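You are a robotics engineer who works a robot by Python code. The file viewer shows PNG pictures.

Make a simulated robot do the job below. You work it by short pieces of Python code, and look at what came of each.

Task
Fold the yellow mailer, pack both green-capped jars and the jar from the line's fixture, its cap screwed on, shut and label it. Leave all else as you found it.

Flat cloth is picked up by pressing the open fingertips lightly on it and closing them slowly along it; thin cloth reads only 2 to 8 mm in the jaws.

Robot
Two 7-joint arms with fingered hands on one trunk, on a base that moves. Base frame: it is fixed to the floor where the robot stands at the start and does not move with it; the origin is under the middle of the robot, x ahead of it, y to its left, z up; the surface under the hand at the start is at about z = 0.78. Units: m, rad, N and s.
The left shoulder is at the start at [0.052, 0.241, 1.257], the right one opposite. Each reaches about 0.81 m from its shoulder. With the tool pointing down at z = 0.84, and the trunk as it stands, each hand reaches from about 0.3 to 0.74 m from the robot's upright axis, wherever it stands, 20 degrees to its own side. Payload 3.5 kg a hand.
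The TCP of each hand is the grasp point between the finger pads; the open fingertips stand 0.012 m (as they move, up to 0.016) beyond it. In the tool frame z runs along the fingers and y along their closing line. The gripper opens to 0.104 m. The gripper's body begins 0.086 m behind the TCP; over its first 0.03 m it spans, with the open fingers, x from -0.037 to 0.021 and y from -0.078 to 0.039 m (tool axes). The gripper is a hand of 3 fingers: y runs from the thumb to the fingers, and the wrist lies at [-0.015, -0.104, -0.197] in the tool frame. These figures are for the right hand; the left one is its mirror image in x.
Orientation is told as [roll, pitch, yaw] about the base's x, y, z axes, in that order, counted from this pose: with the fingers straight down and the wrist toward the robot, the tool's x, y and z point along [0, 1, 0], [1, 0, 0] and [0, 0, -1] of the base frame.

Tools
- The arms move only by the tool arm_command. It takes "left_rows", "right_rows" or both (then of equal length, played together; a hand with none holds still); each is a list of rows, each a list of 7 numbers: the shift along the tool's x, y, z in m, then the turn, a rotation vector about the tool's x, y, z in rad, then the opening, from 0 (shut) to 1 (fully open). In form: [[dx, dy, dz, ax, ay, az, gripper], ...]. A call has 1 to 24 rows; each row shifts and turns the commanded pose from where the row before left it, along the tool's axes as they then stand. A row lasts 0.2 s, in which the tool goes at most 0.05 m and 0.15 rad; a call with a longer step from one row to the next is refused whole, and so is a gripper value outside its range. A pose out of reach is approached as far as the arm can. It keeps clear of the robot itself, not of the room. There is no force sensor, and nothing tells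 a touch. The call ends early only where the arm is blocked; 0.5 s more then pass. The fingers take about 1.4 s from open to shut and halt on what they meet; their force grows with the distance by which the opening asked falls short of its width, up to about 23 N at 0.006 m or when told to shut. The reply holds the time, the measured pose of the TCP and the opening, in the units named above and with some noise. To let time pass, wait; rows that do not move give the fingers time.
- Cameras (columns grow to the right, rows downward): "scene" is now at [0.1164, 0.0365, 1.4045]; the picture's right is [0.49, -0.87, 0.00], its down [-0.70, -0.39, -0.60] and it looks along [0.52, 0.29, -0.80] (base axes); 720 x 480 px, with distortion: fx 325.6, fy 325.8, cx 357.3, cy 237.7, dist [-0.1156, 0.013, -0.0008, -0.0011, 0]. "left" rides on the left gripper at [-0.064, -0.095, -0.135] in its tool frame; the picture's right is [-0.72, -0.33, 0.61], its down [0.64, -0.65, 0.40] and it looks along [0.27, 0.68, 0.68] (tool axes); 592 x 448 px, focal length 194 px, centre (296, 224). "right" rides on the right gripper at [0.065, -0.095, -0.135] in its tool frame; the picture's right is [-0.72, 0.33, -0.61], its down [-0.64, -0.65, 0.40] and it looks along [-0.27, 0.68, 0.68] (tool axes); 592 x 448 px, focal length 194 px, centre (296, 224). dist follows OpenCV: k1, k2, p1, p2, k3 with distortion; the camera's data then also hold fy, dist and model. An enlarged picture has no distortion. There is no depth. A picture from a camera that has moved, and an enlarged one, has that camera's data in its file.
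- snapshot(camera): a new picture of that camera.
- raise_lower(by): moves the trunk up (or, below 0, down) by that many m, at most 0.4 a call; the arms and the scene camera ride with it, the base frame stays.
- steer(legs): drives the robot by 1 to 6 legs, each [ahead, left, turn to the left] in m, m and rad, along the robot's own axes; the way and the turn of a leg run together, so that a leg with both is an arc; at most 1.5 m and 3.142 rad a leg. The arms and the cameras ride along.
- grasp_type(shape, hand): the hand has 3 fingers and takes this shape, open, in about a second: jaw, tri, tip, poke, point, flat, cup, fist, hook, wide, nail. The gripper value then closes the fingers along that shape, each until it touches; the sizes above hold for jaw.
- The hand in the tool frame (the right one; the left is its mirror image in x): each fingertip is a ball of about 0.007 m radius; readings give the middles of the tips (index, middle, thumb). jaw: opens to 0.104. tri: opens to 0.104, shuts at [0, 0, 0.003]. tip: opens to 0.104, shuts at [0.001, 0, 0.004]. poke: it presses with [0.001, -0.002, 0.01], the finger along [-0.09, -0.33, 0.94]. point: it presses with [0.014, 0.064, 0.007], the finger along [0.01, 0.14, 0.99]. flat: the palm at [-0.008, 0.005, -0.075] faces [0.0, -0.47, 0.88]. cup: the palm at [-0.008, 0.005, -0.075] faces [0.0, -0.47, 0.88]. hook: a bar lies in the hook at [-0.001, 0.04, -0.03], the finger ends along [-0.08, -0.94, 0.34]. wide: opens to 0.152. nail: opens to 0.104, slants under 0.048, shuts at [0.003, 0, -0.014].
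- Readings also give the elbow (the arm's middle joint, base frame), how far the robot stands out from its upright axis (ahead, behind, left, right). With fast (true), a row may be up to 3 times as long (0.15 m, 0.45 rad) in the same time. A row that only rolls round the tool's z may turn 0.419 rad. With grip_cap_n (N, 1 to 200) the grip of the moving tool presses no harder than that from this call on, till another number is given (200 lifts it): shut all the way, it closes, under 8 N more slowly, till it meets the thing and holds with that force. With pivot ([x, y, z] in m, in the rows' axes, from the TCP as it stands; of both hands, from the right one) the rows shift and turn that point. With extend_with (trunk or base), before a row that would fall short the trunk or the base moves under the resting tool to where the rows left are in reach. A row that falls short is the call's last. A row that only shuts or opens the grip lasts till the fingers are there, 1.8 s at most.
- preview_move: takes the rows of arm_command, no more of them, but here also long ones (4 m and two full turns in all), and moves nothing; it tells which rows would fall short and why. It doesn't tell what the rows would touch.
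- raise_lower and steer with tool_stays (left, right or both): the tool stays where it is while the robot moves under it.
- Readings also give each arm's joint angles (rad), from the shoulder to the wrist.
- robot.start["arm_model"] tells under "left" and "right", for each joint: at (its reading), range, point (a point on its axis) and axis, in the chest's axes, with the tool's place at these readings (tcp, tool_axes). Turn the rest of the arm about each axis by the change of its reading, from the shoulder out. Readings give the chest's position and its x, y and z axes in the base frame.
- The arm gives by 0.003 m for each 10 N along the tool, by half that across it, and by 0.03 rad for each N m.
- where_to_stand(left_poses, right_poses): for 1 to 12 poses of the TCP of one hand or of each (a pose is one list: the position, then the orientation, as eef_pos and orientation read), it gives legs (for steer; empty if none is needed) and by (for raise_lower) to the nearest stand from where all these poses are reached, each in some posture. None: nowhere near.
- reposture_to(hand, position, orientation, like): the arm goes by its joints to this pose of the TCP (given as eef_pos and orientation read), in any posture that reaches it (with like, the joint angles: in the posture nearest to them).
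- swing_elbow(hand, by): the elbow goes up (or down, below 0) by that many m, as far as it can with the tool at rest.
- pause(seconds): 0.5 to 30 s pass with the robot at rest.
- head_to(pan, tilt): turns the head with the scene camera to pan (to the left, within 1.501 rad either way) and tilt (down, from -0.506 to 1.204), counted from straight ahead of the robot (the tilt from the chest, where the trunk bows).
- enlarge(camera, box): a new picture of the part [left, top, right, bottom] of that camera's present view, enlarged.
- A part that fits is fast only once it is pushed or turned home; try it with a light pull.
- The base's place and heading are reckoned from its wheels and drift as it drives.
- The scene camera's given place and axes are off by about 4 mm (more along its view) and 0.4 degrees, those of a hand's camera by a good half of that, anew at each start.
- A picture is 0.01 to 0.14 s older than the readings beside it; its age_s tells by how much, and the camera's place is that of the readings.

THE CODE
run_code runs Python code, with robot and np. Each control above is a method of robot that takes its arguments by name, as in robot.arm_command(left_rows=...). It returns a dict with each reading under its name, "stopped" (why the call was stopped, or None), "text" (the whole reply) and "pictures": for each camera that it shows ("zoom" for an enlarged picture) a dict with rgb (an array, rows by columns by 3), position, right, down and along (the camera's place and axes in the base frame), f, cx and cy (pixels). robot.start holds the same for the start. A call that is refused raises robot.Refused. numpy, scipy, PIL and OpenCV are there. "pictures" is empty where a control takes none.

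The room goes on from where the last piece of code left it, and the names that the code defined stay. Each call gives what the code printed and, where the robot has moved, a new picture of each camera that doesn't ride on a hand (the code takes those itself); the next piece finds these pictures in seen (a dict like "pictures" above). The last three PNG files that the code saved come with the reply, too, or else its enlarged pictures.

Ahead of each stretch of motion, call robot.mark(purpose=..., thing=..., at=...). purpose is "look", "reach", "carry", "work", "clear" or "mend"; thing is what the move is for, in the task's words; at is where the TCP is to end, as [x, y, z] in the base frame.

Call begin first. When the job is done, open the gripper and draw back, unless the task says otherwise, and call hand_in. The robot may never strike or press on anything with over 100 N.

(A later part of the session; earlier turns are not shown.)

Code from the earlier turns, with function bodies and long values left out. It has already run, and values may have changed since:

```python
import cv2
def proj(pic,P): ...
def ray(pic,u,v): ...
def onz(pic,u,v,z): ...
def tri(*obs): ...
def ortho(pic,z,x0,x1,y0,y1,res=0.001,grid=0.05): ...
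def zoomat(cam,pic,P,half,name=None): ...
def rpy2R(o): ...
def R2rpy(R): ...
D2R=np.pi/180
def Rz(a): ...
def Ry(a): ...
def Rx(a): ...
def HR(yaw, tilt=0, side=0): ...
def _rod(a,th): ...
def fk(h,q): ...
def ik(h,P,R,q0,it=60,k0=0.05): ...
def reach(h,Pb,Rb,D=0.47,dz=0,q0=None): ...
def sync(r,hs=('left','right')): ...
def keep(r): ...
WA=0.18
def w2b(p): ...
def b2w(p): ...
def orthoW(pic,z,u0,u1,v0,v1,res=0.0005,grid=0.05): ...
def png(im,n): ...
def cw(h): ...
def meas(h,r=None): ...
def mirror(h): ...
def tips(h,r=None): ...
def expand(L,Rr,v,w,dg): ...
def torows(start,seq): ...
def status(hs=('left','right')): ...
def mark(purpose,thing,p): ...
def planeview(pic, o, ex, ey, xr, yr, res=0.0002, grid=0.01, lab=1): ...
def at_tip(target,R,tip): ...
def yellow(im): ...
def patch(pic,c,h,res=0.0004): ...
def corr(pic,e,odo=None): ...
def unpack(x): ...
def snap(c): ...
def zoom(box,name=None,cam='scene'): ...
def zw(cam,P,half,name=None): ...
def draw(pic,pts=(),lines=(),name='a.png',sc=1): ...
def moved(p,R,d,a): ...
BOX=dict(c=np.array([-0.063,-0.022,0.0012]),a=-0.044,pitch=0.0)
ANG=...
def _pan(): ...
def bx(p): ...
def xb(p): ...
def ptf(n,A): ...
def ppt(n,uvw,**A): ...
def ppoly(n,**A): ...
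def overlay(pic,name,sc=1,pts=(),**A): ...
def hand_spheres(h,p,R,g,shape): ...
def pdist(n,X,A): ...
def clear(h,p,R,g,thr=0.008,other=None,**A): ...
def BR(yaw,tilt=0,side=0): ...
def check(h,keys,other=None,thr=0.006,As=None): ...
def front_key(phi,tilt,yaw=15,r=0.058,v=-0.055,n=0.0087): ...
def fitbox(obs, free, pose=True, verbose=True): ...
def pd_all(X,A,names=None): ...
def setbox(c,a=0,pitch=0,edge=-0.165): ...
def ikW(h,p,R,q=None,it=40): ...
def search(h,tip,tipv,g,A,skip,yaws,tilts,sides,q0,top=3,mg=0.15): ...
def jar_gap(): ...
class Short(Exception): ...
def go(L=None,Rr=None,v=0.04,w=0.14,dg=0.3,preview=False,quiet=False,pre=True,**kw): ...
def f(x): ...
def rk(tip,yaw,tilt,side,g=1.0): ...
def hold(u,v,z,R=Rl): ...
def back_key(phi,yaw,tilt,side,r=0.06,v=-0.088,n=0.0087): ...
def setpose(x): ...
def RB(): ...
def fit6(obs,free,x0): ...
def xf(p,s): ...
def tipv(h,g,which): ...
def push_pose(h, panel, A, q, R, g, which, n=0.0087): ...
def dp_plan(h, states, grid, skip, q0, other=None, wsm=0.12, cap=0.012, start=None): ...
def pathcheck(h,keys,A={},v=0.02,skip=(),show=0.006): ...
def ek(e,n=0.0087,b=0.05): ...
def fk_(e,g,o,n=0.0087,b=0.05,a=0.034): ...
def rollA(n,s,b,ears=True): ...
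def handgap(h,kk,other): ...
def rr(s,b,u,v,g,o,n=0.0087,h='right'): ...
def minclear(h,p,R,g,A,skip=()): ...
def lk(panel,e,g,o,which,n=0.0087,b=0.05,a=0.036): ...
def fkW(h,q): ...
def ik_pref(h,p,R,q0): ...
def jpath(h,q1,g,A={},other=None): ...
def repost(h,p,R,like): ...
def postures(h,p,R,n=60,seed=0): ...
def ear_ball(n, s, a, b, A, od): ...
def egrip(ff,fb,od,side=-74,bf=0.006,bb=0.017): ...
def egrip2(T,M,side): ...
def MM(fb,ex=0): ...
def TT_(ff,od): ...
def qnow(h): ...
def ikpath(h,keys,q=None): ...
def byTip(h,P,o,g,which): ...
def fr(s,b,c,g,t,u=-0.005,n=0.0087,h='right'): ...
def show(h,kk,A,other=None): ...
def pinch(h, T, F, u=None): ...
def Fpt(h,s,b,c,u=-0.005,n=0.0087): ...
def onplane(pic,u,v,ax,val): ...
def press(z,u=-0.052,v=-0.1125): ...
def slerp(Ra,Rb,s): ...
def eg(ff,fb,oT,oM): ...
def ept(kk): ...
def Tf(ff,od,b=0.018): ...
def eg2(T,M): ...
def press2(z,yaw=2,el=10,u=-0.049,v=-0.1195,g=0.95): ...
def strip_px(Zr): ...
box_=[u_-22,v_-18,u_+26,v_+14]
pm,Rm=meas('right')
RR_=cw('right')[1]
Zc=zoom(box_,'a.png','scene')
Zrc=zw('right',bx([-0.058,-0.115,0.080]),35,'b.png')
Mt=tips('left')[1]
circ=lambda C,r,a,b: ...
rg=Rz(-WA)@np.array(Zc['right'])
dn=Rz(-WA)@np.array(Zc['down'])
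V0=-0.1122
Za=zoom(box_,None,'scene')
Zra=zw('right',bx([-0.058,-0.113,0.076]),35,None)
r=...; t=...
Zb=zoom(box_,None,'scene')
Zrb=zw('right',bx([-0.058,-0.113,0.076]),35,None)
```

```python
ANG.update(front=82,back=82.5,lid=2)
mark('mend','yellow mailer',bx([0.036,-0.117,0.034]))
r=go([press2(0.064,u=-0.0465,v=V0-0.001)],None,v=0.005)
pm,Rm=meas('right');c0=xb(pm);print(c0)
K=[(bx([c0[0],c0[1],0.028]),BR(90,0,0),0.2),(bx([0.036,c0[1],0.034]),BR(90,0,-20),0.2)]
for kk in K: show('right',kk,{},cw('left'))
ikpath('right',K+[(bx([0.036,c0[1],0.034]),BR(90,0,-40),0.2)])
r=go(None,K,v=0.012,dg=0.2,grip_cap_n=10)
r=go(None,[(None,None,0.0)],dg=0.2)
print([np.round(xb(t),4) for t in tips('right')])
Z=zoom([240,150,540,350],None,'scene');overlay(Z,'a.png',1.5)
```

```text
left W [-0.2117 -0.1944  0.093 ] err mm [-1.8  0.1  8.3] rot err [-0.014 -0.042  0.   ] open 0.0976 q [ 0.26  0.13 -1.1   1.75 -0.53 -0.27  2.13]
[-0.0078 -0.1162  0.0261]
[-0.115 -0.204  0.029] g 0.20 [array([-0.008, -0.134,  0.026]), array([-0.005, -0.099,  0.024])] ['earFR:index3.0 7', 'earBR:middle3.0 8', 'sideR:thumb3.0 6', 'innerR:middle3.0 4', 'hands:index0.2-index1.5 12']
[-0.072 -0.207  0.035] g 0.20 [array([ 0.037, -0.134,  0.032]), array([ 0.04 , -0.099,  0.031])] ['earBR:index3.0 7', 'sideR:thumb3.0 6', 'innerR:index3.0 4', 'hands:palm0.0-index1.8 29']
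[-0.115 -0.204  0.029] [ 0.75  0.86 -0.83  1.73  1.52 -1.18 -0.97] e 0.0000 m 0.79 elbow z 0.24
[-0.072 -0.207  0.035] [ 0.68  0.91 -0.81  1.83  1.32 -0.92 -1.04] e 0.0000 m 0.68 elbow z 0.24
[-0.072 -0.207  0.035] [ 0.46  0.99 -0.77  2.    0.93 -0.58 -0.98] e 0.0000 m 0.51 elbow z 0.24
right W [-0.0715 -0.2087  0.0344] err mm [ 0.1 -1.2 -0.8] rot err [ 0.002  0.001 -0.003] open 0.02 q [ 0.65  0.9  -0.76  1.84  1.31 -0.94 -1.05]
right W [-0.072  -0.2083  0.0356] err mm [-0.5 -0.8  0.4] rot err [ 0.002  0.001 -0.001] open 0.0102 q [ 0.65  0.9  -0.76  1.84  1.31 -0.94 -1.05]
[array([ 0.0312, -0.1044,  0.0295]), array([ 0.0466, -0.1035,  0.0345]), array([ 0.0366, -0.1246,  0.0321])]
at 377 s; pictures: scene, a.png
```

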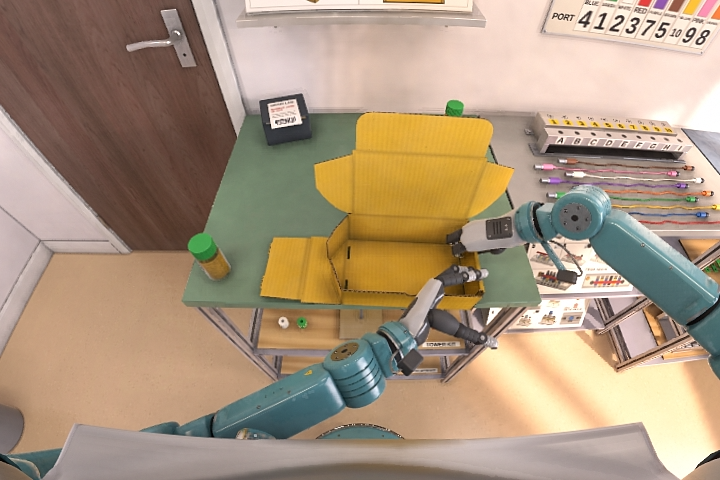

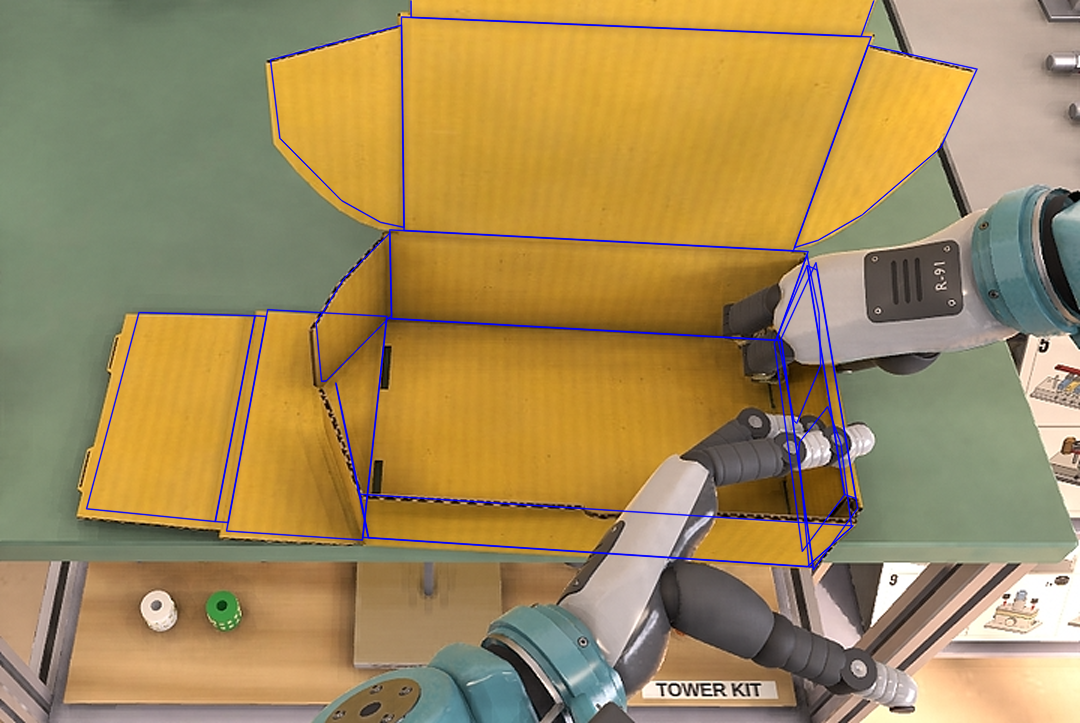

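```python
ANG.update(earFL=60,earBL=57)
def eg(ff,fb,oT,oM,bT=0.024,bM=0.032):
    T=ppt('earFL',[-(0.141+0.0078),0.115+bT,0],front=ff)+[0,0.003,-oT];M=ppt('earBL',[0.141+0.0078,0.115+bM,0],back=fb)+[0,0.003,-oM]
    return egrip2(T,M,-82)
E0=eg(82,82.5,-0.016,-0.016)
pL,RL,gL=cw('left')
KL=[(press2(0.092,u=-0.048,v=V0+0.003)[0],RL,gL),(np.array([-0.19,-0.10,0.125]),slerp(RL,E0[1],0.3),0.95),(E0[0]+[-0.025,-0.015,0.02],E0[1],E0[2]),E0]
pathcheck('left',KL[1:]);print([round(handgap('left',k_,cw('right')),3) for k_ in expand(KL,None,0.02,0.14,0.3)['left']][:8]);ikpath('left',KL)
mark('mend','yellow mailer',E0[0])
go(KL,None,v=[0.015,0.04,0.04,0.025])
Z=zoom([240,150,540,350],None,'scene');overlay(Z,'a.png',1.5)
Zr=zw('right',bx([0,0.13,0.06]),55,None);overlay(Zr,'c.png',1.5)
```

```text
min clearance 7 front:palm0.0
[np.float64(0.024), np.float64(0.021), np.float64(0.02), np.float64(0.023), np.float64(0.031), np.float64(0.044), np.float64(0.058), np.float64(0.071)]
[-0.211 -0.19   0.113] [ 0.26  0.14 -1.09  1.84 -0.3  -0.38  1.94] e 0.0000 m 0.54 elbow z 0.11
[-0.19  -0.1    0.125] [ 0.28  0.42 -1.    2.02 -0.05 -0.29  1.84] e 0.0000 m 0.49 elbow z 0.12
[-0.119  0.018  0.121] [ 0.5   0.76 -1.03  1.88  0.28  0.1   1.82] e 0.0000 m 0.64 elbow z 0.19
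[-0.094  0.033  0.101] [ 0.61  0.76 -1.14  1.73  0.37  0.23  1.79] e 0.0000 m 0.79 elbow z 0.20
left W [-0.097   0.036   0.1023] err mm [-2.7  3.   1.3] rot err [-0.003  0.003 -0.007] open 0.0969 q [ 0.49  0.72 -0.95  1.73 -0.24  0.23  2.33]
at 382 s; pictures: scene, a.png, c.png
```

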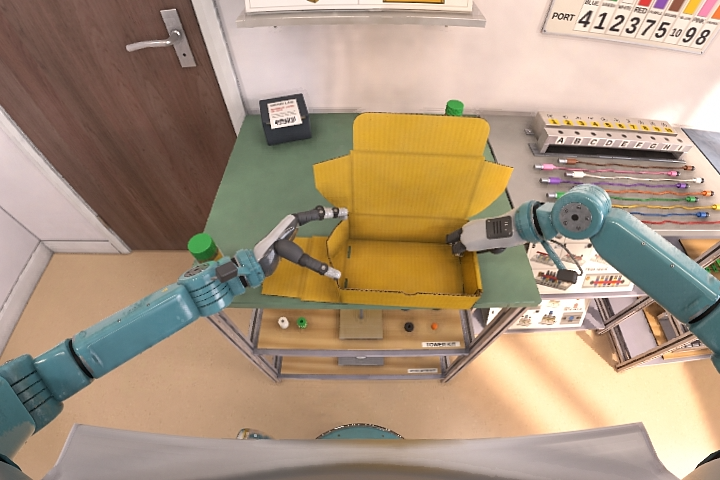

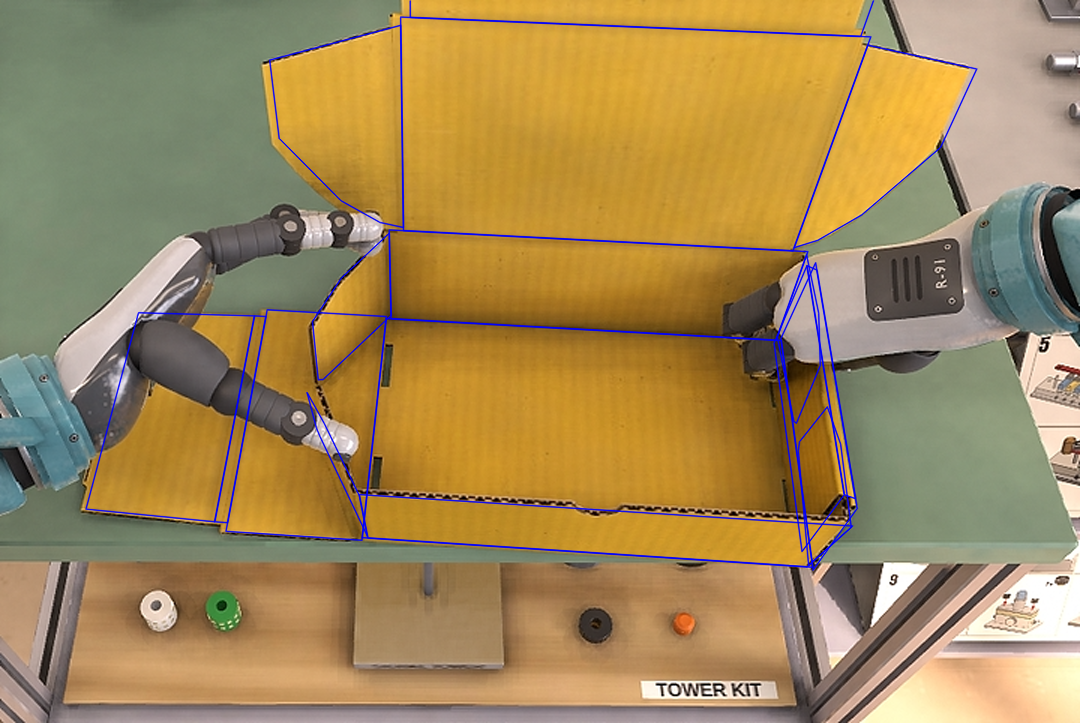

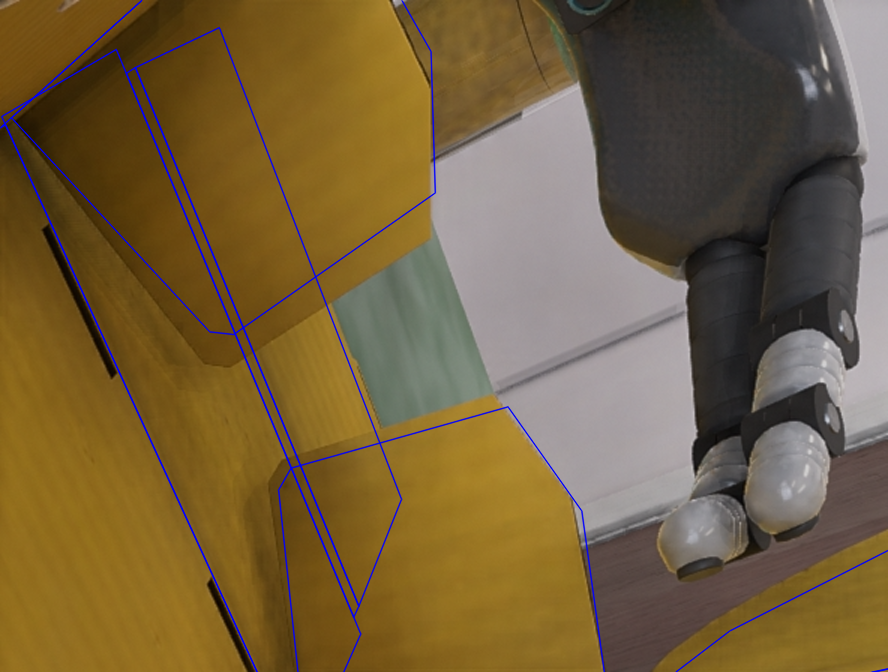

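```python
ANG.update(earFL=66,earBL=58,front=83.5,back=82.5);BOX['c']+=RB()@[-0.0005,0.001,0]
def eg(ff,fb,oT,oM,bT=0.024,bM=0.032):
    T=ppt('earFL',[-(0.141+0.0078),0.115+bT,0],front=ff)+[0.002,-0.001,-oT];M=ppt('earBL',[0.141+0.0078,0.115+bM,0],back=fb)+[0.001,-0.001,-oM]
    return egrip2(T,M,-82)
E1=eg(83.5,82.5,0.005,0.003);E2=eg(97,100,0.007,0.0035)
mark('mend','yellow mailer',E2[0])
go([E1],None,v=0.007)
print([np.round(xb(t),4) for t in tips('left')])
print(np.round(xb(meas('right')[0]),4))
kO=(bx([0.036,-0.1045,0.040]),BR(90,0,-40),0.38)
show('right',kO,rollA('R',88,148))
go(None,[kO],v=0.004,w=0.08,dg=0.07)
go([E2],None,v=0.003,dg=0.05)
print([np.round(xb(t),4) for t in tips('left')])
Z=zoom([240,150,540,350],None,'scene');overlay(Z,'a.png',1.5,front=90,back=90)
Zr=zw('right',bx([0,0.13,0.06]),55,None);overlay(Zr,'c.png',1.5,front=90,back=90)
```

```text
left W [-0.0924  0.0293  0.0815] err mm [-0.3  0.8  0.6] rot err [-0.004  0.002 -0.002] open 0.0979 q [ 0.44  0.65 -0.91  1.66 -0.25  0.26  2.26]
[array([0.053 , 0.1131, 0.092 ]), array([0.057 , 0.116 , 0.0752]), array([-0.0577,  0.1136,  0.0769])]
[ 0.0354 -0.1193  0.0354]
[-0.071 -0.195  0.041] g 0.38 [array([ 0.037, -0.132,  0.038]), array([ 0.04 , -0.078,  0.039])] ['earBR:thumb3.0 7', 'sideR:thumb3.0 3', 'stripR:thumb1.2 4', 'innerR:index3.0 -2']
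right W [-0.0702 -0.1958  0.0423] err mm [ 1.  -1.   1.1] rot err [-0.003  0.001 -0.002] open 0.0452 q [ 0.46  0.96 -0.75  2.03  0.88 -0.63 -0.94]
left W [-0.0965  0.0293  0.0782] err mm [-0.4  0.5  5.9] rot err [-0.007 -0.002 -0.006] open 0.0496 q [ 0.4   0.62 -0.86  1.64 -0.26  0.3   2.2 ]
[array([0.0254, 0.1126, 0.0874]), array([0.0285, 0.1154, 0.0708]), array([-0.0384,  0.1122,  0.0766])]
at 390 s; pictures: scene, a.png, c.png
```

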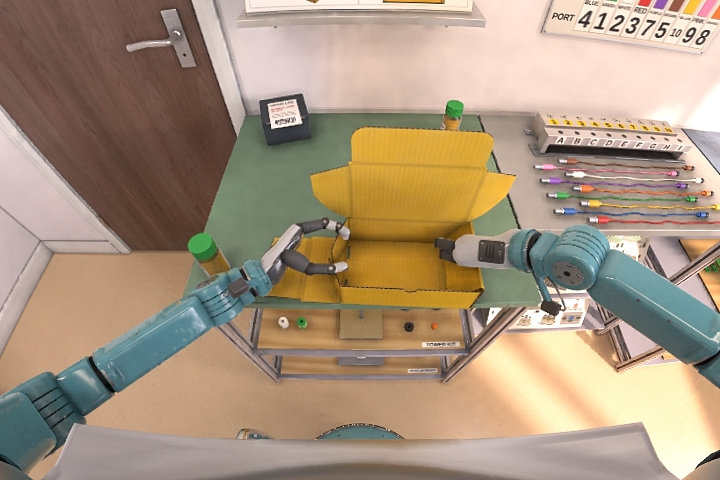

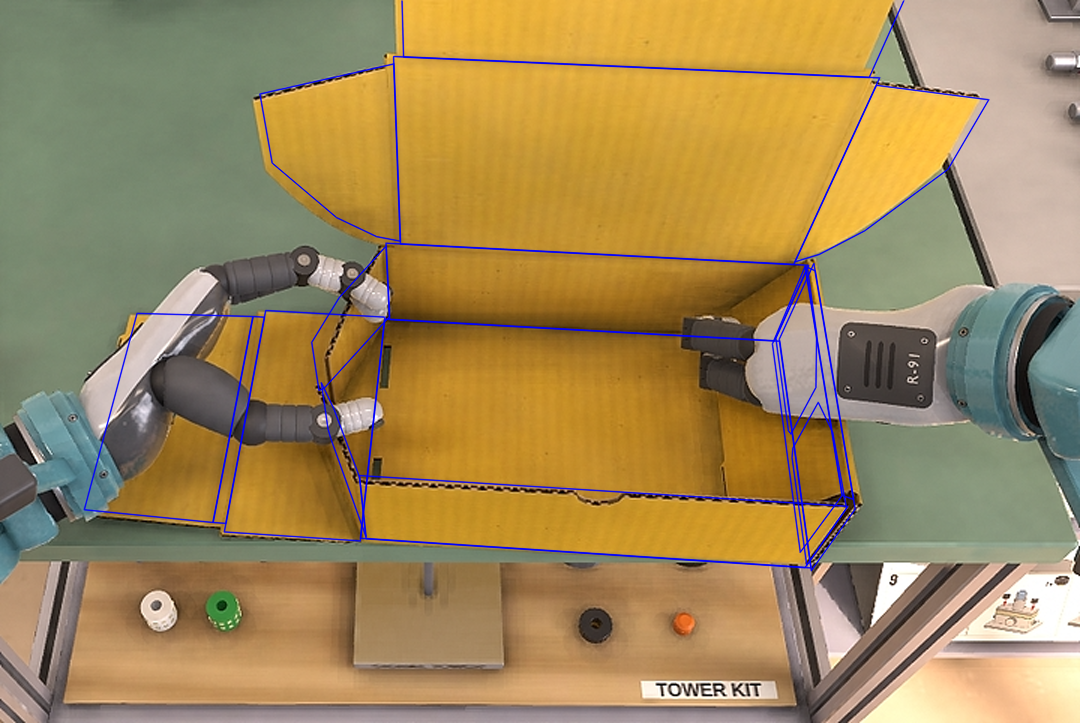

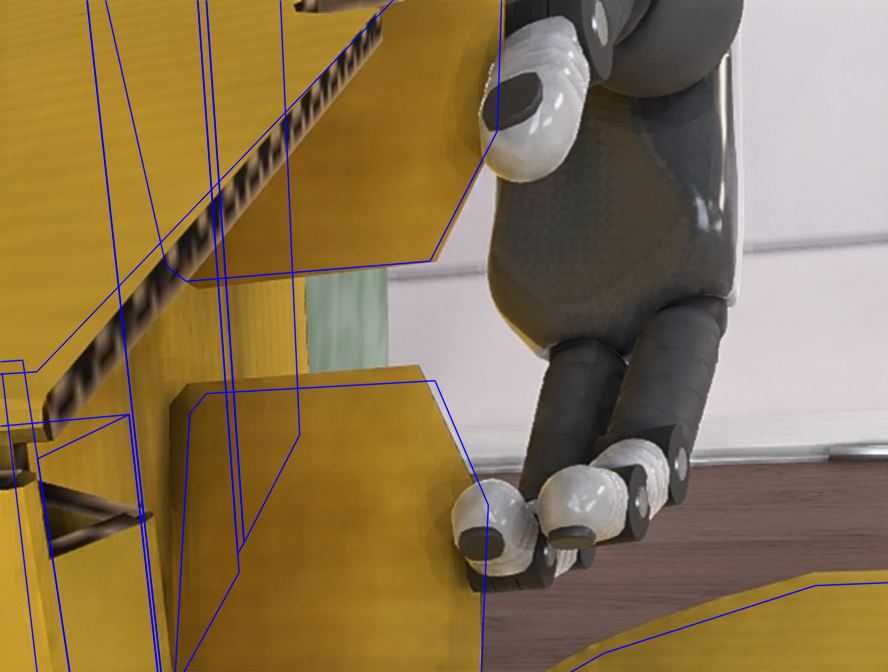

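```python
ANG.update(front=90,back=90,earBL=66)
def kp(z,v=-0.1178,t=4,g=0.0,ph=-40,u=0.036): return (bx([u,v,z]),BR(90,t,ph),g)
mark('work','yellow mailer',kp(0.02)[0])
r=go(None,[kp(0.036,-0.111,3,0.22),kp(0.033,-0.1168,4,0.06),kp(0.032),kp(0.032)],v=0.004,dg=0.06,grip_cap_n=10)
print([np.round(xb(t),4) for t in tips('right')])
Zr0=zw('right',bx([-0.066,-0.114,0.075]),30,None);Zl0=zw('left',bx([0,-0.112,0.04]),45,None)
r=go(None,[kp(0.024)],v=0.003)
print([np.round(xb(t),4) for t in tips('right')])
Zr1=zw('right',bx([-0.066,-0.114,0.075]),30,None);Zl1=zw('left',bx([0,-0.112,0.04]),45,None)
png(np.hstack([Zr0['rgb'],Zr1['rgb']]),'a.png');png(np.hstack([Zl0['rgb'],Zl1['rgb']]),'b.png')
pr=snap('right');png(cv2.resize(pr['rgb'],None,fx=1.8,fy=1.8,interpolation=cv2.INTER_CUBIC),'c.png')
```

```text
right W [-0.072  -0.2098  0.0335] err mm [ 0.1 -1.7  0.3] rot err [-0.001  0.002 -0.003] open 0.0226 q [ 0.48  1.03 -0.81  1.96  1.13 -0.48 -1.15]
[array([ 0.0329, -0.1026,  0.0273]), array([ 0.0463, -0.1019,  0.0393]), array([ 0.0367, -0.1275,  0.0313])]
right W [-0.071  -0.2081  0.03  ] err mm [ 1.1 -0.   4.8] rot err [ 0.    -0.007 -0.006] open 0.0144 q [ 0.48  1.02 -0.82  1.95  1.14 -0.47 -1.16]
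[array([ 0.0342, -0.1045,  0.0235]), array([ 0.0468, -0.1036,  0.0336]), array([ 0.0384, -0.1242,  0.0285])]
at 393 s; pictures: scene, a.png, b.png, c.png
```

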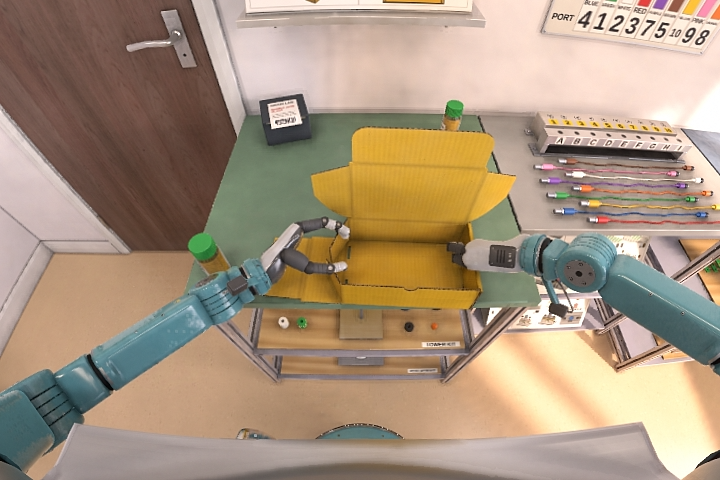

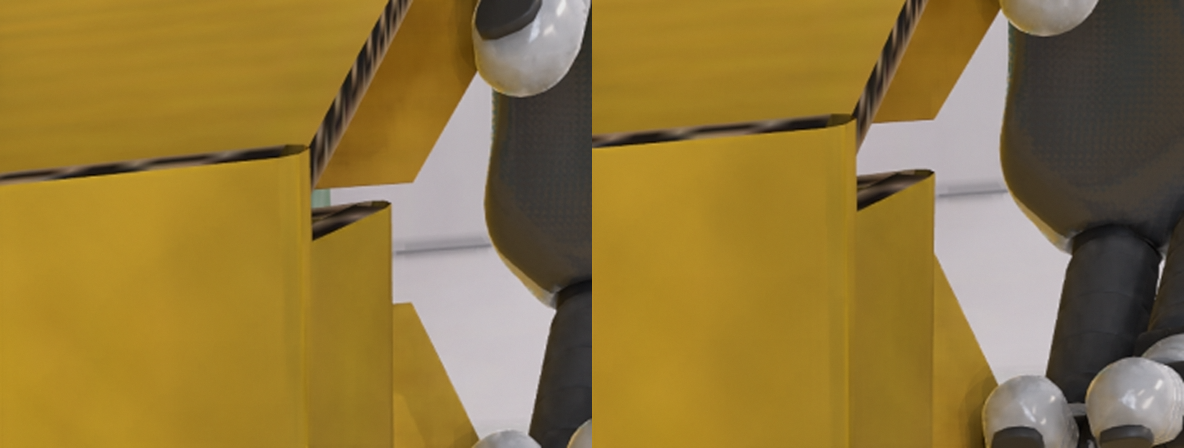

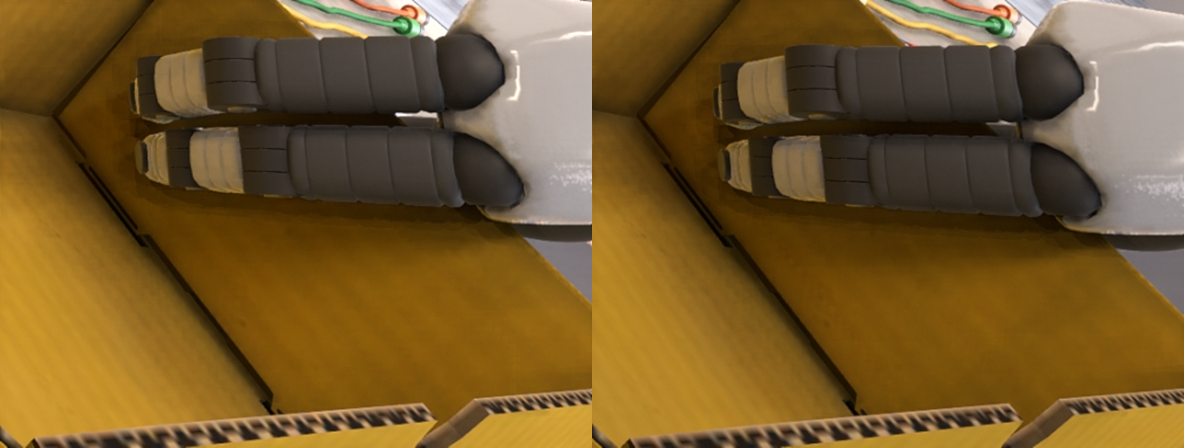

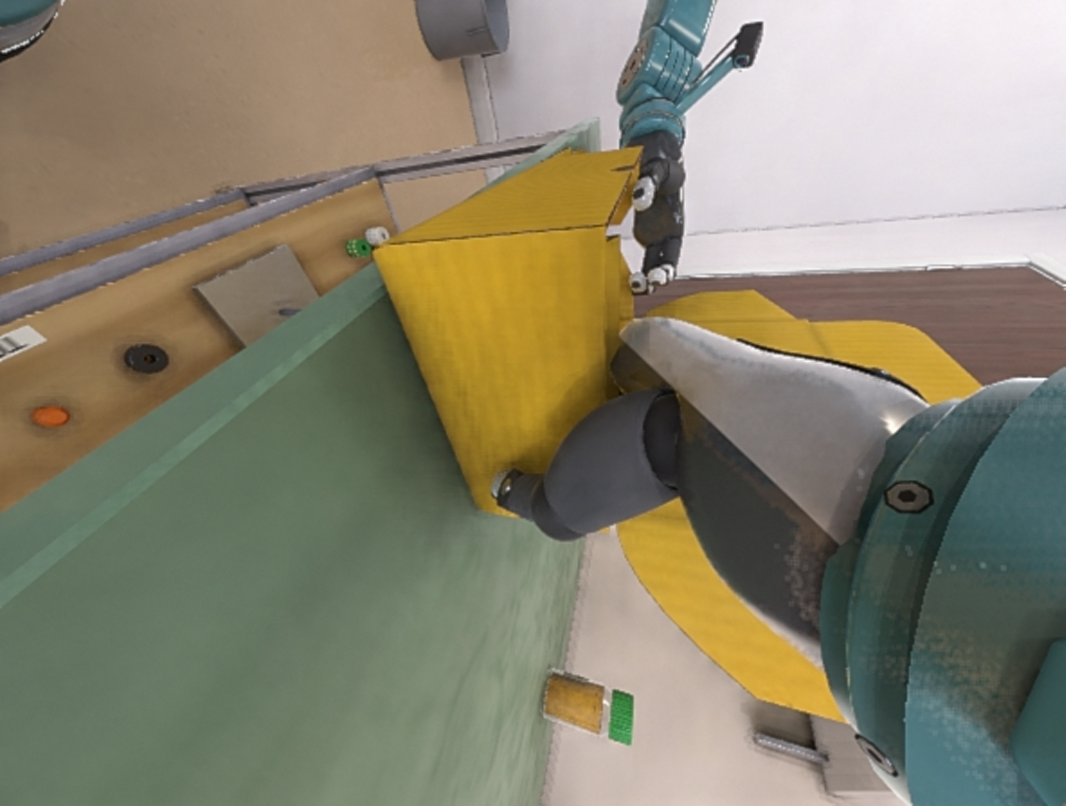

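```python
ims=[];iml=[]
for z in(0.020,0.016):
    r=go(None,[kp(z)],v=0.002)
    print([np.round(xb(t),4) for t in tips('right')])
    ims.append(zw('right',bx([-0.066,-0.114,0.075]),30,None)['rgb']);iml.append(zw('left',bx([0.0375,-0.11,0.005]),22,None)['rgb'])
    if (meas('right')[0]-cw('right')[0])[2]>0.0095: break
png(np.hstack(ims),'a.png');png(np.hstack(iml),'b.png')
Zq=zw('right',bx([-0.02,-0.114,0.075]),50,'c.png')
```

```text
right W [-0.0696 -0.2078  0.0269] err mm [2.5 0.3 5.7] rot err [ 0.    -0.007 -0.006] open 0.0143 q [ 0.48  1.02 -0.82  1.94  1.14 -0.46 -1.17]
[array([ 0.0356, -0.1042,  0.0204]), array([ 0.0487, -0.1044,  0.0309]), array([ 0.0397, -0.1238,  0.0254])]
right W [-0.0706 -0.2078  0.0253] err mm [1.5 0.2 8.1] rot err [ 0.002 -0.002 -0.006] open 0.0148 q [ 0.48  1.01 -0.82  1.93  1.14 -0.46 -1.17]
[array([ 0.0336, -0.1041,  0.0202]), array([ 0.0477, -0.1045,  0.0293]), array([ 0.0387, -0.1239,  0.0238])]
at 395 s; pictures: scene, a.png, b.png, c.png
```

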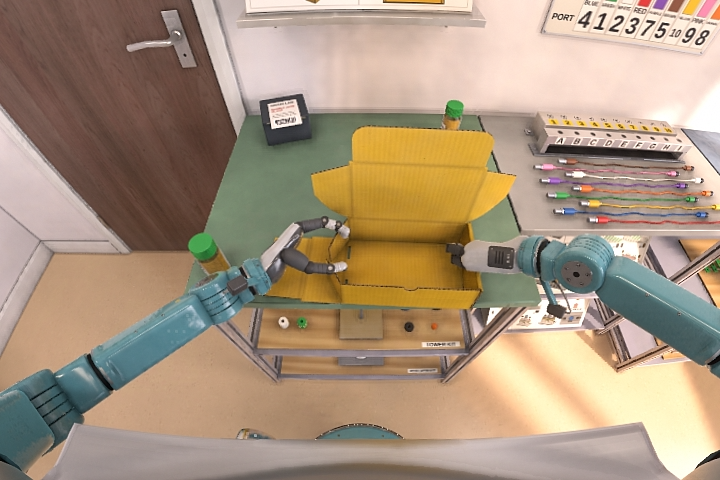

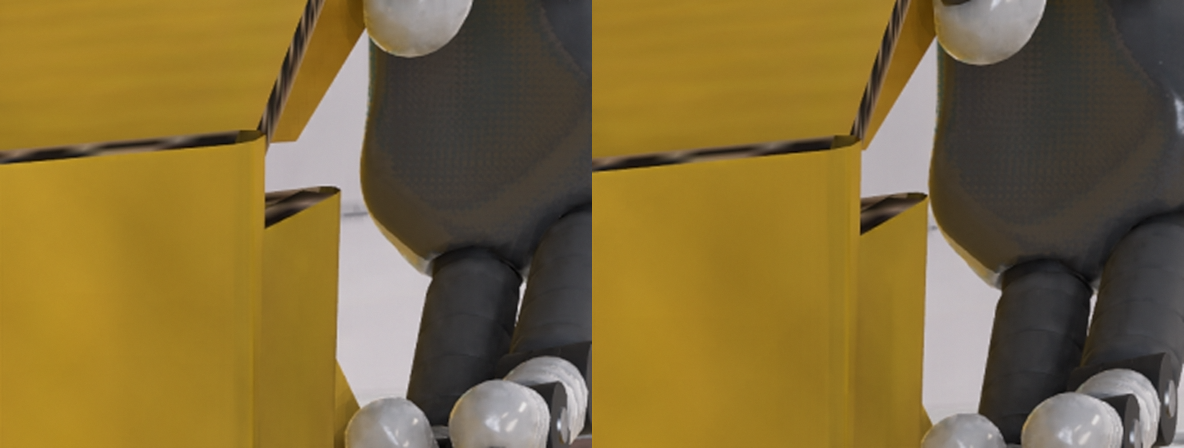

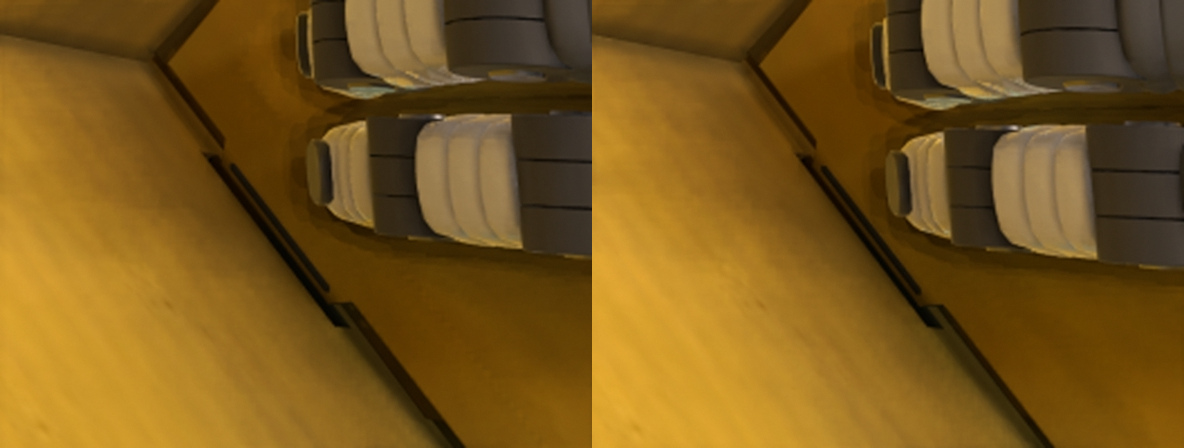

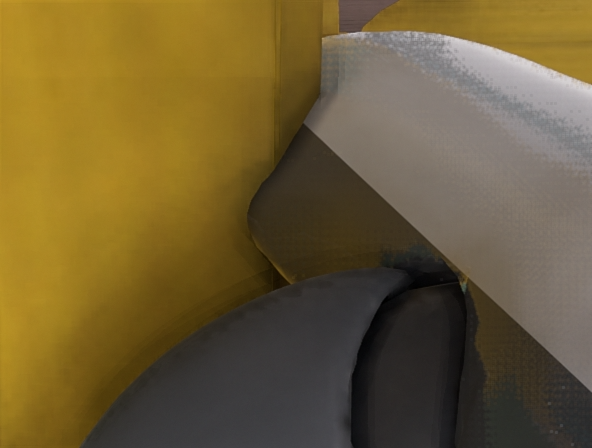

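```python
ims=[];iml=[]
for z in(0.012,0.009):
    r=go(None,[kp(z)],v=0.002)
    print([np.round(xb(t),4) for t in tips('right')])
    Zr=zw('right',bx([-0.066,-0.114,0.075]),30,None);print(np.round(xb(b2w(Zr['position'])),4))
    ims.append(Zr['rgb']);iml.append(zw('left',bx([0.0375,-0.11,0.005]),22,None)['rgb'])
    if (meas('right')[0]-cw('right')[0])[2]>0.0115: break
png(np.hstack(ims),'a.png');png(np.hstack(iml),'b.png')
```

```text
right W [-0.0701 -0.2067  0.0232] err mm [ 2.   1.4 10. ] rot err [ 0.006  0.005 -0.008] open 0.0144 q [ 0.48  1.01 -0.82  1.93  1.14 -0.47 -1.17]
[array([ 0.0343, -0.104 ,  0.017 ]), array([ 0.0482, -0.1034,  0.0272]), array([ 0.039 , -0.1243,  0.021 ])]
[-0.0927 -0.2185  0.0813]
right W [-0.0715 -0.2075  0.0217] err mm [ 0.6  0.6 11.5] rot err [ 0.006  0.013 -0.009] open 0.0138 q [ 0.48  1.01 -0.83  1.92  1.15 -0.47 -1.17]
[array([ 0.0329, -0.1049,  0.0155]), array([ 0.0469, -0.1043,  0.0256]), array([ 0.0388, -0.1252,  0.0195])]
[-0.0926 -0.2188  0.0806]
at 397 s; pictures: scene, a.png, b.png
```

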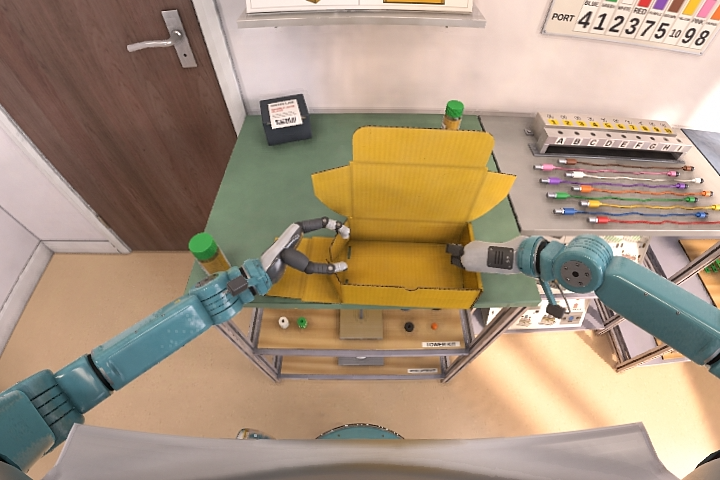

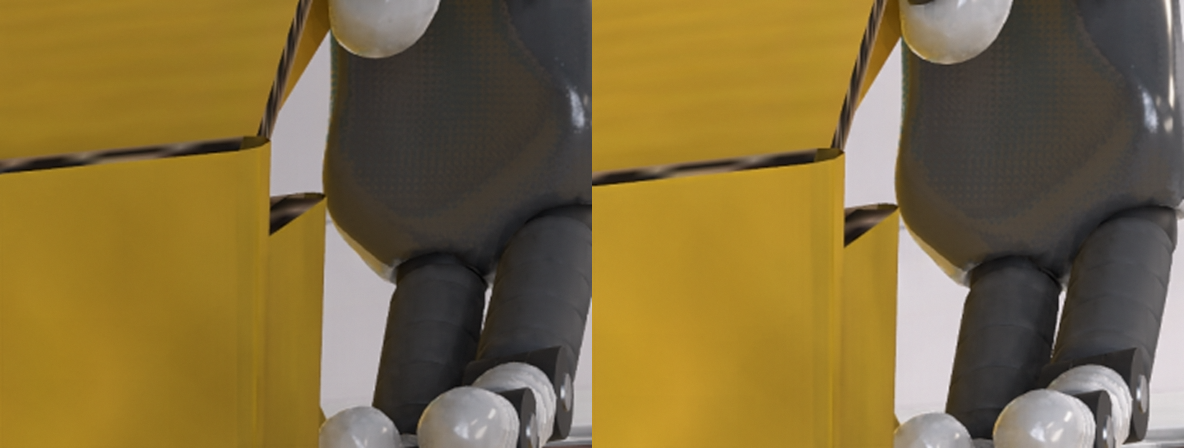

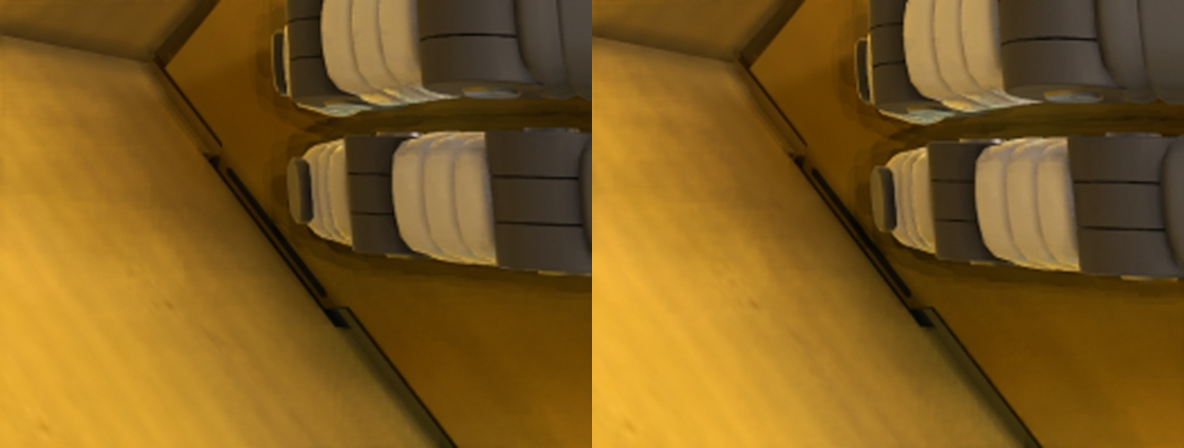

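```python
ims=[];iml=[]
mark('work','yellow mailer',kp(0.009)[0])
r=go(None,[kp(0.009,g=0.125)],dg=0.2)
print([np.round(xb(t),4) for t in tips('right')])
Zr=zw('right',bx([-0.066,-0.114,0.075]),30,'a.png');print(np.round(xb(b2w(Zr['position'])),4))
Zl=zw('left',bx([0.0375,-0.11,0.005]),16,'b.png')
Zs=zw('scene',bx([-0.04,-0.11,0.03]),24,'c.png')
```

```text
right W [-0.0724 -0.2068  0.0212] err mm [-0.3  1.3 11. ] rot err [ 0.007  0.022 -0.011] open 0.0127 q [ 0.48  1.01 -0.83  1.92  1.16 -0.48 -1.17]
[array([ 0.0329, -0.1034,  0.0149]), array([ 0.0464, -0.1037,  0.025 ]), array([ 0.0382, -0.1254,  0.0186])]
[-0.0913 -0.2178  0.0813]
at 397 s; pictures: scene, a.png, b.png, c.png
```

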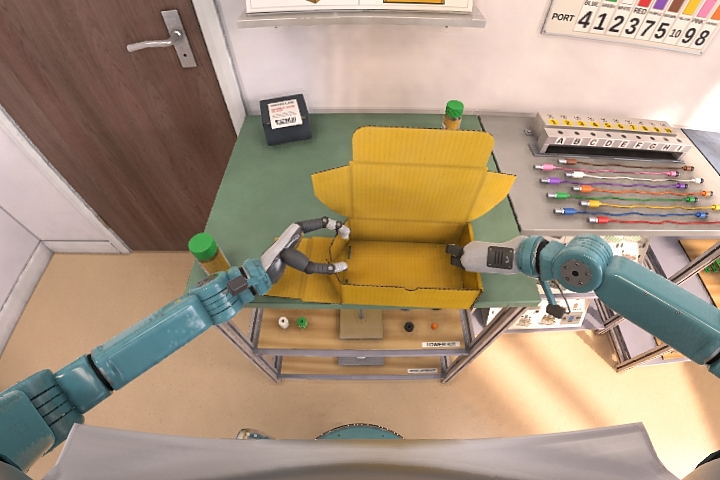

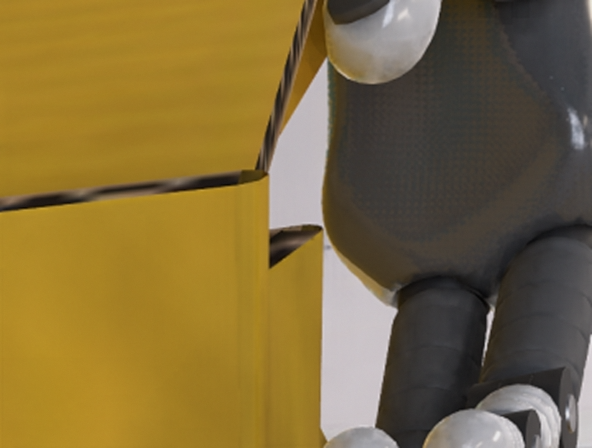

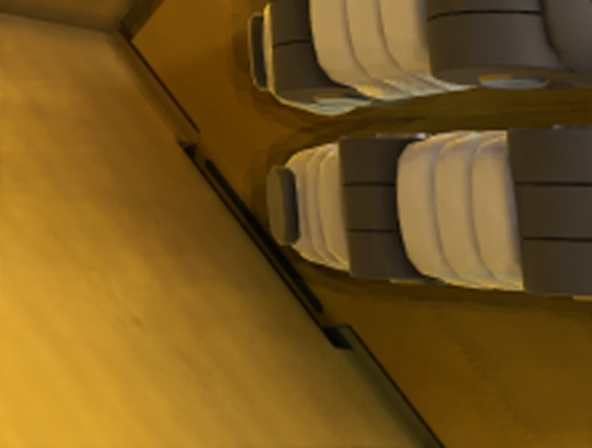

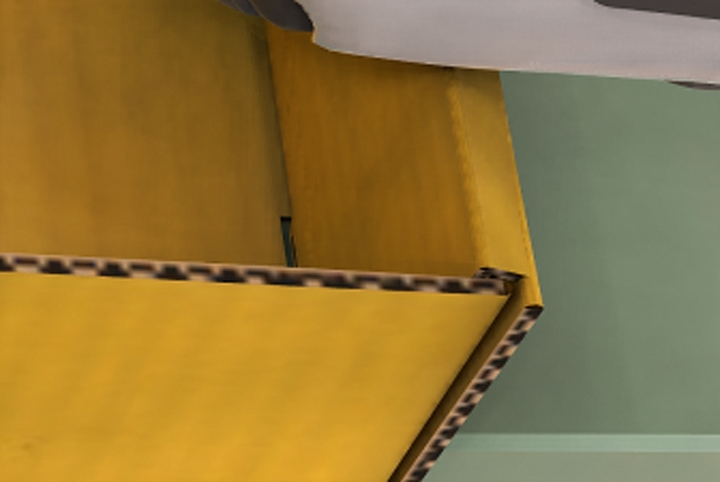

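```python
r=go(None,[kp(0.009,g=0.175)],dg=0.2)
print([np.round(xb(t),4) for t in tips('right')])
Zr=zw('right',bx([-0.066,-0.114,0.075]),30,'a.png');print(np.round(xb(b2w(Zr['position'])),4))
Zl=zw('left',bx([0.0375,-0.11,0.005]),16,'b.png')
Zs=zw('scene',bx([-0.04,-0.11,0.03]),24,'c.png')
```

```text
right W [-0.072  -0.2079  0.021 ] err mm [ 0.2  0.2 10.8] rot err [ 0.006  0.025 -0.009] open 0.0198 q [ 0.49  1.01 -0.83  1.92  1.17 -0.48 -1.17]
[array([ 0.0337, -0.0991,  0.014 ]), array([ 0.0467, -0.1016,  0.0243]), array([ 0.0381, -0.1331,  0.0174])]
[-0.0923 -0.218   0.0814]
at 398 s; pictures: scene, a.png, b.png, c.png
```

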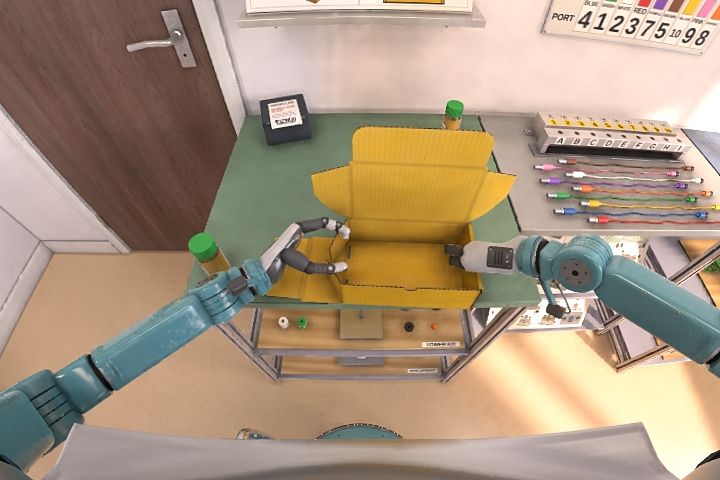

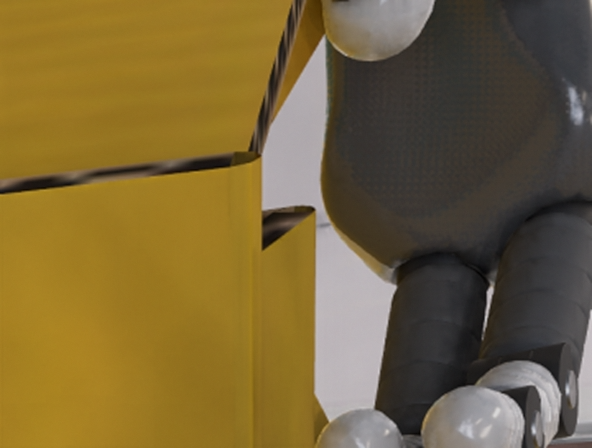

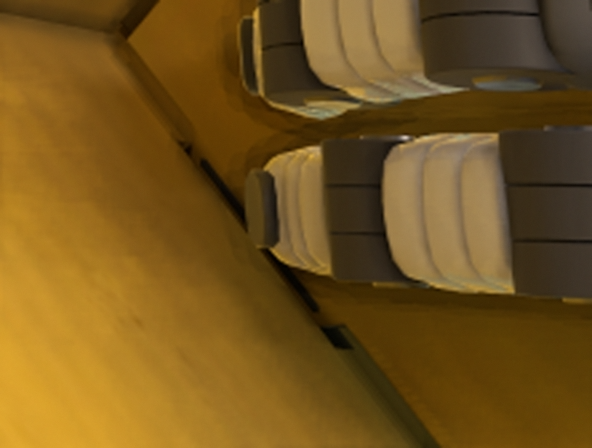

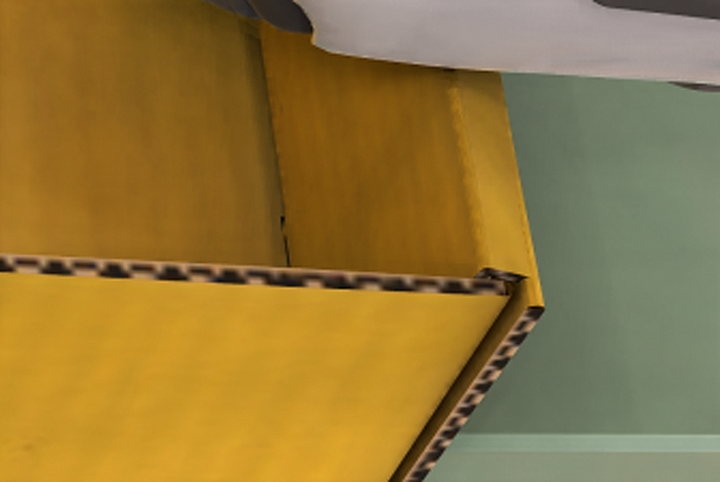

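```python
pm,Rm=meas('right');pc,Rc,_=cw('right');od=pc-pm
Pc=bx([-0.018,-0.112,0.0745]);loc=Rm.T@(Pc-pm);print('contact in tool',np.round(loc,4))
def kroll(t,ph,vf=-0.0995,dz=0.0):
    R=BR(90,t,ph);p=Pc-R@loc
    gs=np.linspace(0,1,201);g=gs[np.argmin([abs(xb(p+R@tipv('right',g,'fingers'))[1]-vf) for g in gs])]
    print(t,ph,'g %.2f'%g,[np.round(xb(p+R@tipv('right',g,w)),4) for w in('index','middle','thumb')],'cam',np.round(xb(p+R@[0.065,-0.095,-0.135]),3),clear('right',p,R,g,thr=0.002))
    return (p+[0,0,-0.0105-dz],R,float(g))
KK=[kroll(-2,-43),kroll(-10,-46),kroll(-18,-48)]
ikpath('right',KK);
```

```text
contact in tool [ 0.0083  0.0107 -0.076 ]
-2 -43 g 0.36 [array([ 0.0382, -0.0995,  0.0176]), array([ 0.051 , -0.0995,  0.0288]), array([ 0.0403, -0.1519,  0.0241])] cam [-0.102 -0.216  0.082] ['sideR:palm0.0 -1', 'stripR:palm0.0 -6', 'innerR:palm0.0 -6']
-10 -46 g 0.58 [array([ 0.0432, -0.0995,  0.0186]), array([ 0.0554, -0.0996,  0.0305]), array([ 0.0369, -0.1734,  0.033 ])] cam [-0.112 -0.206  0.087] ['sideR:palm0.0 -0', 'stripR:palm0.0 -6', 'innerR:palm0.0 -6']
-18 -48 g 0.83 [array([ 0.0487, -0.0993,  0.0175]), array([ 0.0604, -0.0994,  0.0299]), array([ 0.0286, -0.1942,  0.0437])] cam [-0.122 -0.194  0.092] ['back:middle3.0 2', 'sideR:palm0.0 0', 'stripR:palm0.0 -6', 'innerR:palm0.0 -6']
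[-0.069 -0.216  0.016] [ 0.41  0.97 -0.77  1.97  0.82 -0.51 -0.96] e 0.0000 m 0.55 elbow z 0.23
[-0.069 -0.226  0.021] [ 0.31  0.91 -0.67  2.05  0.5  -0.67 -0.78] e 0.0000 m 0.47 elbow z 0.21
[-0.071 -0.236  0.025] [ 0.26  0.83 -0.62  2.1   0.27 -0.84 -0.68] e 0.0000 m 0.41 elbow z 0.19
at 398 s; pictures: none, as the robot has not moved
```

```python
def kroll(t,ph,vf=-0.0995,dz=0.0):
    dl=np.degrees(np.arctan(np.sin(t*D2R)*np.sin(ph*D2R)/np.cos(t*D2R)))
    R=BR(90+dl,t,ph);p=Pc-R@loc
    gs=np.linspace(0,1,201);g=gs[np.argmin([abs(min(xb(p+R@tipv('right',g,w))[1] for w in('index','middle'))-vf) for g in gs])]
    print(t,ph,'g %.2f'%g,[np.round(xb(p+R@tipv('right',g,w)),4) for w in('index','middle','thumb')],'cam',np.round(xb(p+R@[0.065,-0.095,-0.135]),3),clear('right',p,R,g,thr=0.002))
    return (p+[0,0,-0.0105-dz],R,float(g))
KK=[kroll(-2,-43),kroll(-9,-46),kroll(-17,-47)]
ims=[];iml=[]
mark('work','yellow mailer',KK[-1][0])
for ks in(KK[:2],KK[2:]):
    r=go(None,ks,v=0.004,w=0.05,dg=0.06)
    print([np.round(xb(t),4) for t in tips('right')])
    Zr=zw('right',bx([-0.066,-0.114,0.075]),30,None);print(np.round(xb(b2w(Zr['position'])),4))
    ims.append(Zr['rgb']);iml.append(zw('left',bx([0.0375,-0.11,0.005]),22,None)['rgb'])
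png(np.hstack(ims),'a.png');png(np.hstack(iml),'b.png')
Zs=zw('scene',bx([-0.04,-0.11,0.03]),24,'c.png')
```

```text
-2 -43 g 0.34 [array([ 0.0379, -0.0995,  0.0176]), array([ 0.0507, -0.0992,  0.0289]), array([ 0.0413, -0.1492,  0.0241])] cam [-0.1   -0.218  0.082] ['sideR:palm0.0 -1', 'stripR:palm0.0 -6', 'innerR:palm0.0 -6']
-9 -46 g 0.42 [array([ 0.0411, -0.0995,  0.0196]), array([ 0.0532, -0.0982,  0.0315]), array([ 0.0442, -0.1573,  0.0314])] cam [-0.1   -0.217  0.086] ['sideR:palm0.0 -1', 'stripR:palm0.0 -6', 'innerR:palm0.0 -6']
-17 -47 g 0.52 [array([ 0.0429, -0.0996,  0.0198]), array([ 0.0545, -0.0971,  0.0319]), array([ 0.0457, -0.1652,  0.0387])] cam [-0.1   -0.216  0.093] ['sideR:palm0.0 -0', 'stripR:palm0.0 -6', 'innerR:palm0.0 -6']
right W [-0.0669 -0.2159  0.0286] err mm [-0.8  2.5  8.4] rot err [ 0.012  0.022 -0.006] open 0.0429 q [ 0.4   0.95 -0.73  2.02  0.74 -0.61 -0.97]
[array([ 0.0404, -0.0975,  0.0175]), array([ 0.0524, -0.0963,  0.0303]), array([ 0.0436, -0.155 ,  0.0279])]
[-0.0966 -0.211   0.0894]
right W [-0.067  -0.2197  0.0319] err mm [-2.1  2.5  8. ] rot err [ 0.013  0.026 -0.011] open 0.0517 q [ 0.4   0.93 -0.72  2.05  0.64 -0.71 -0.95]
[array([ 0.0415, -0.0985,  0.0169]), array([ 0.0522, -0.0948,  0.0297]), array([ 0.0452, -0.1653,  0.0358])]
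[-0.0965 -0.2095  0.0952]
at 401 s; pictures: scene, a.png, b.png, c.png
```

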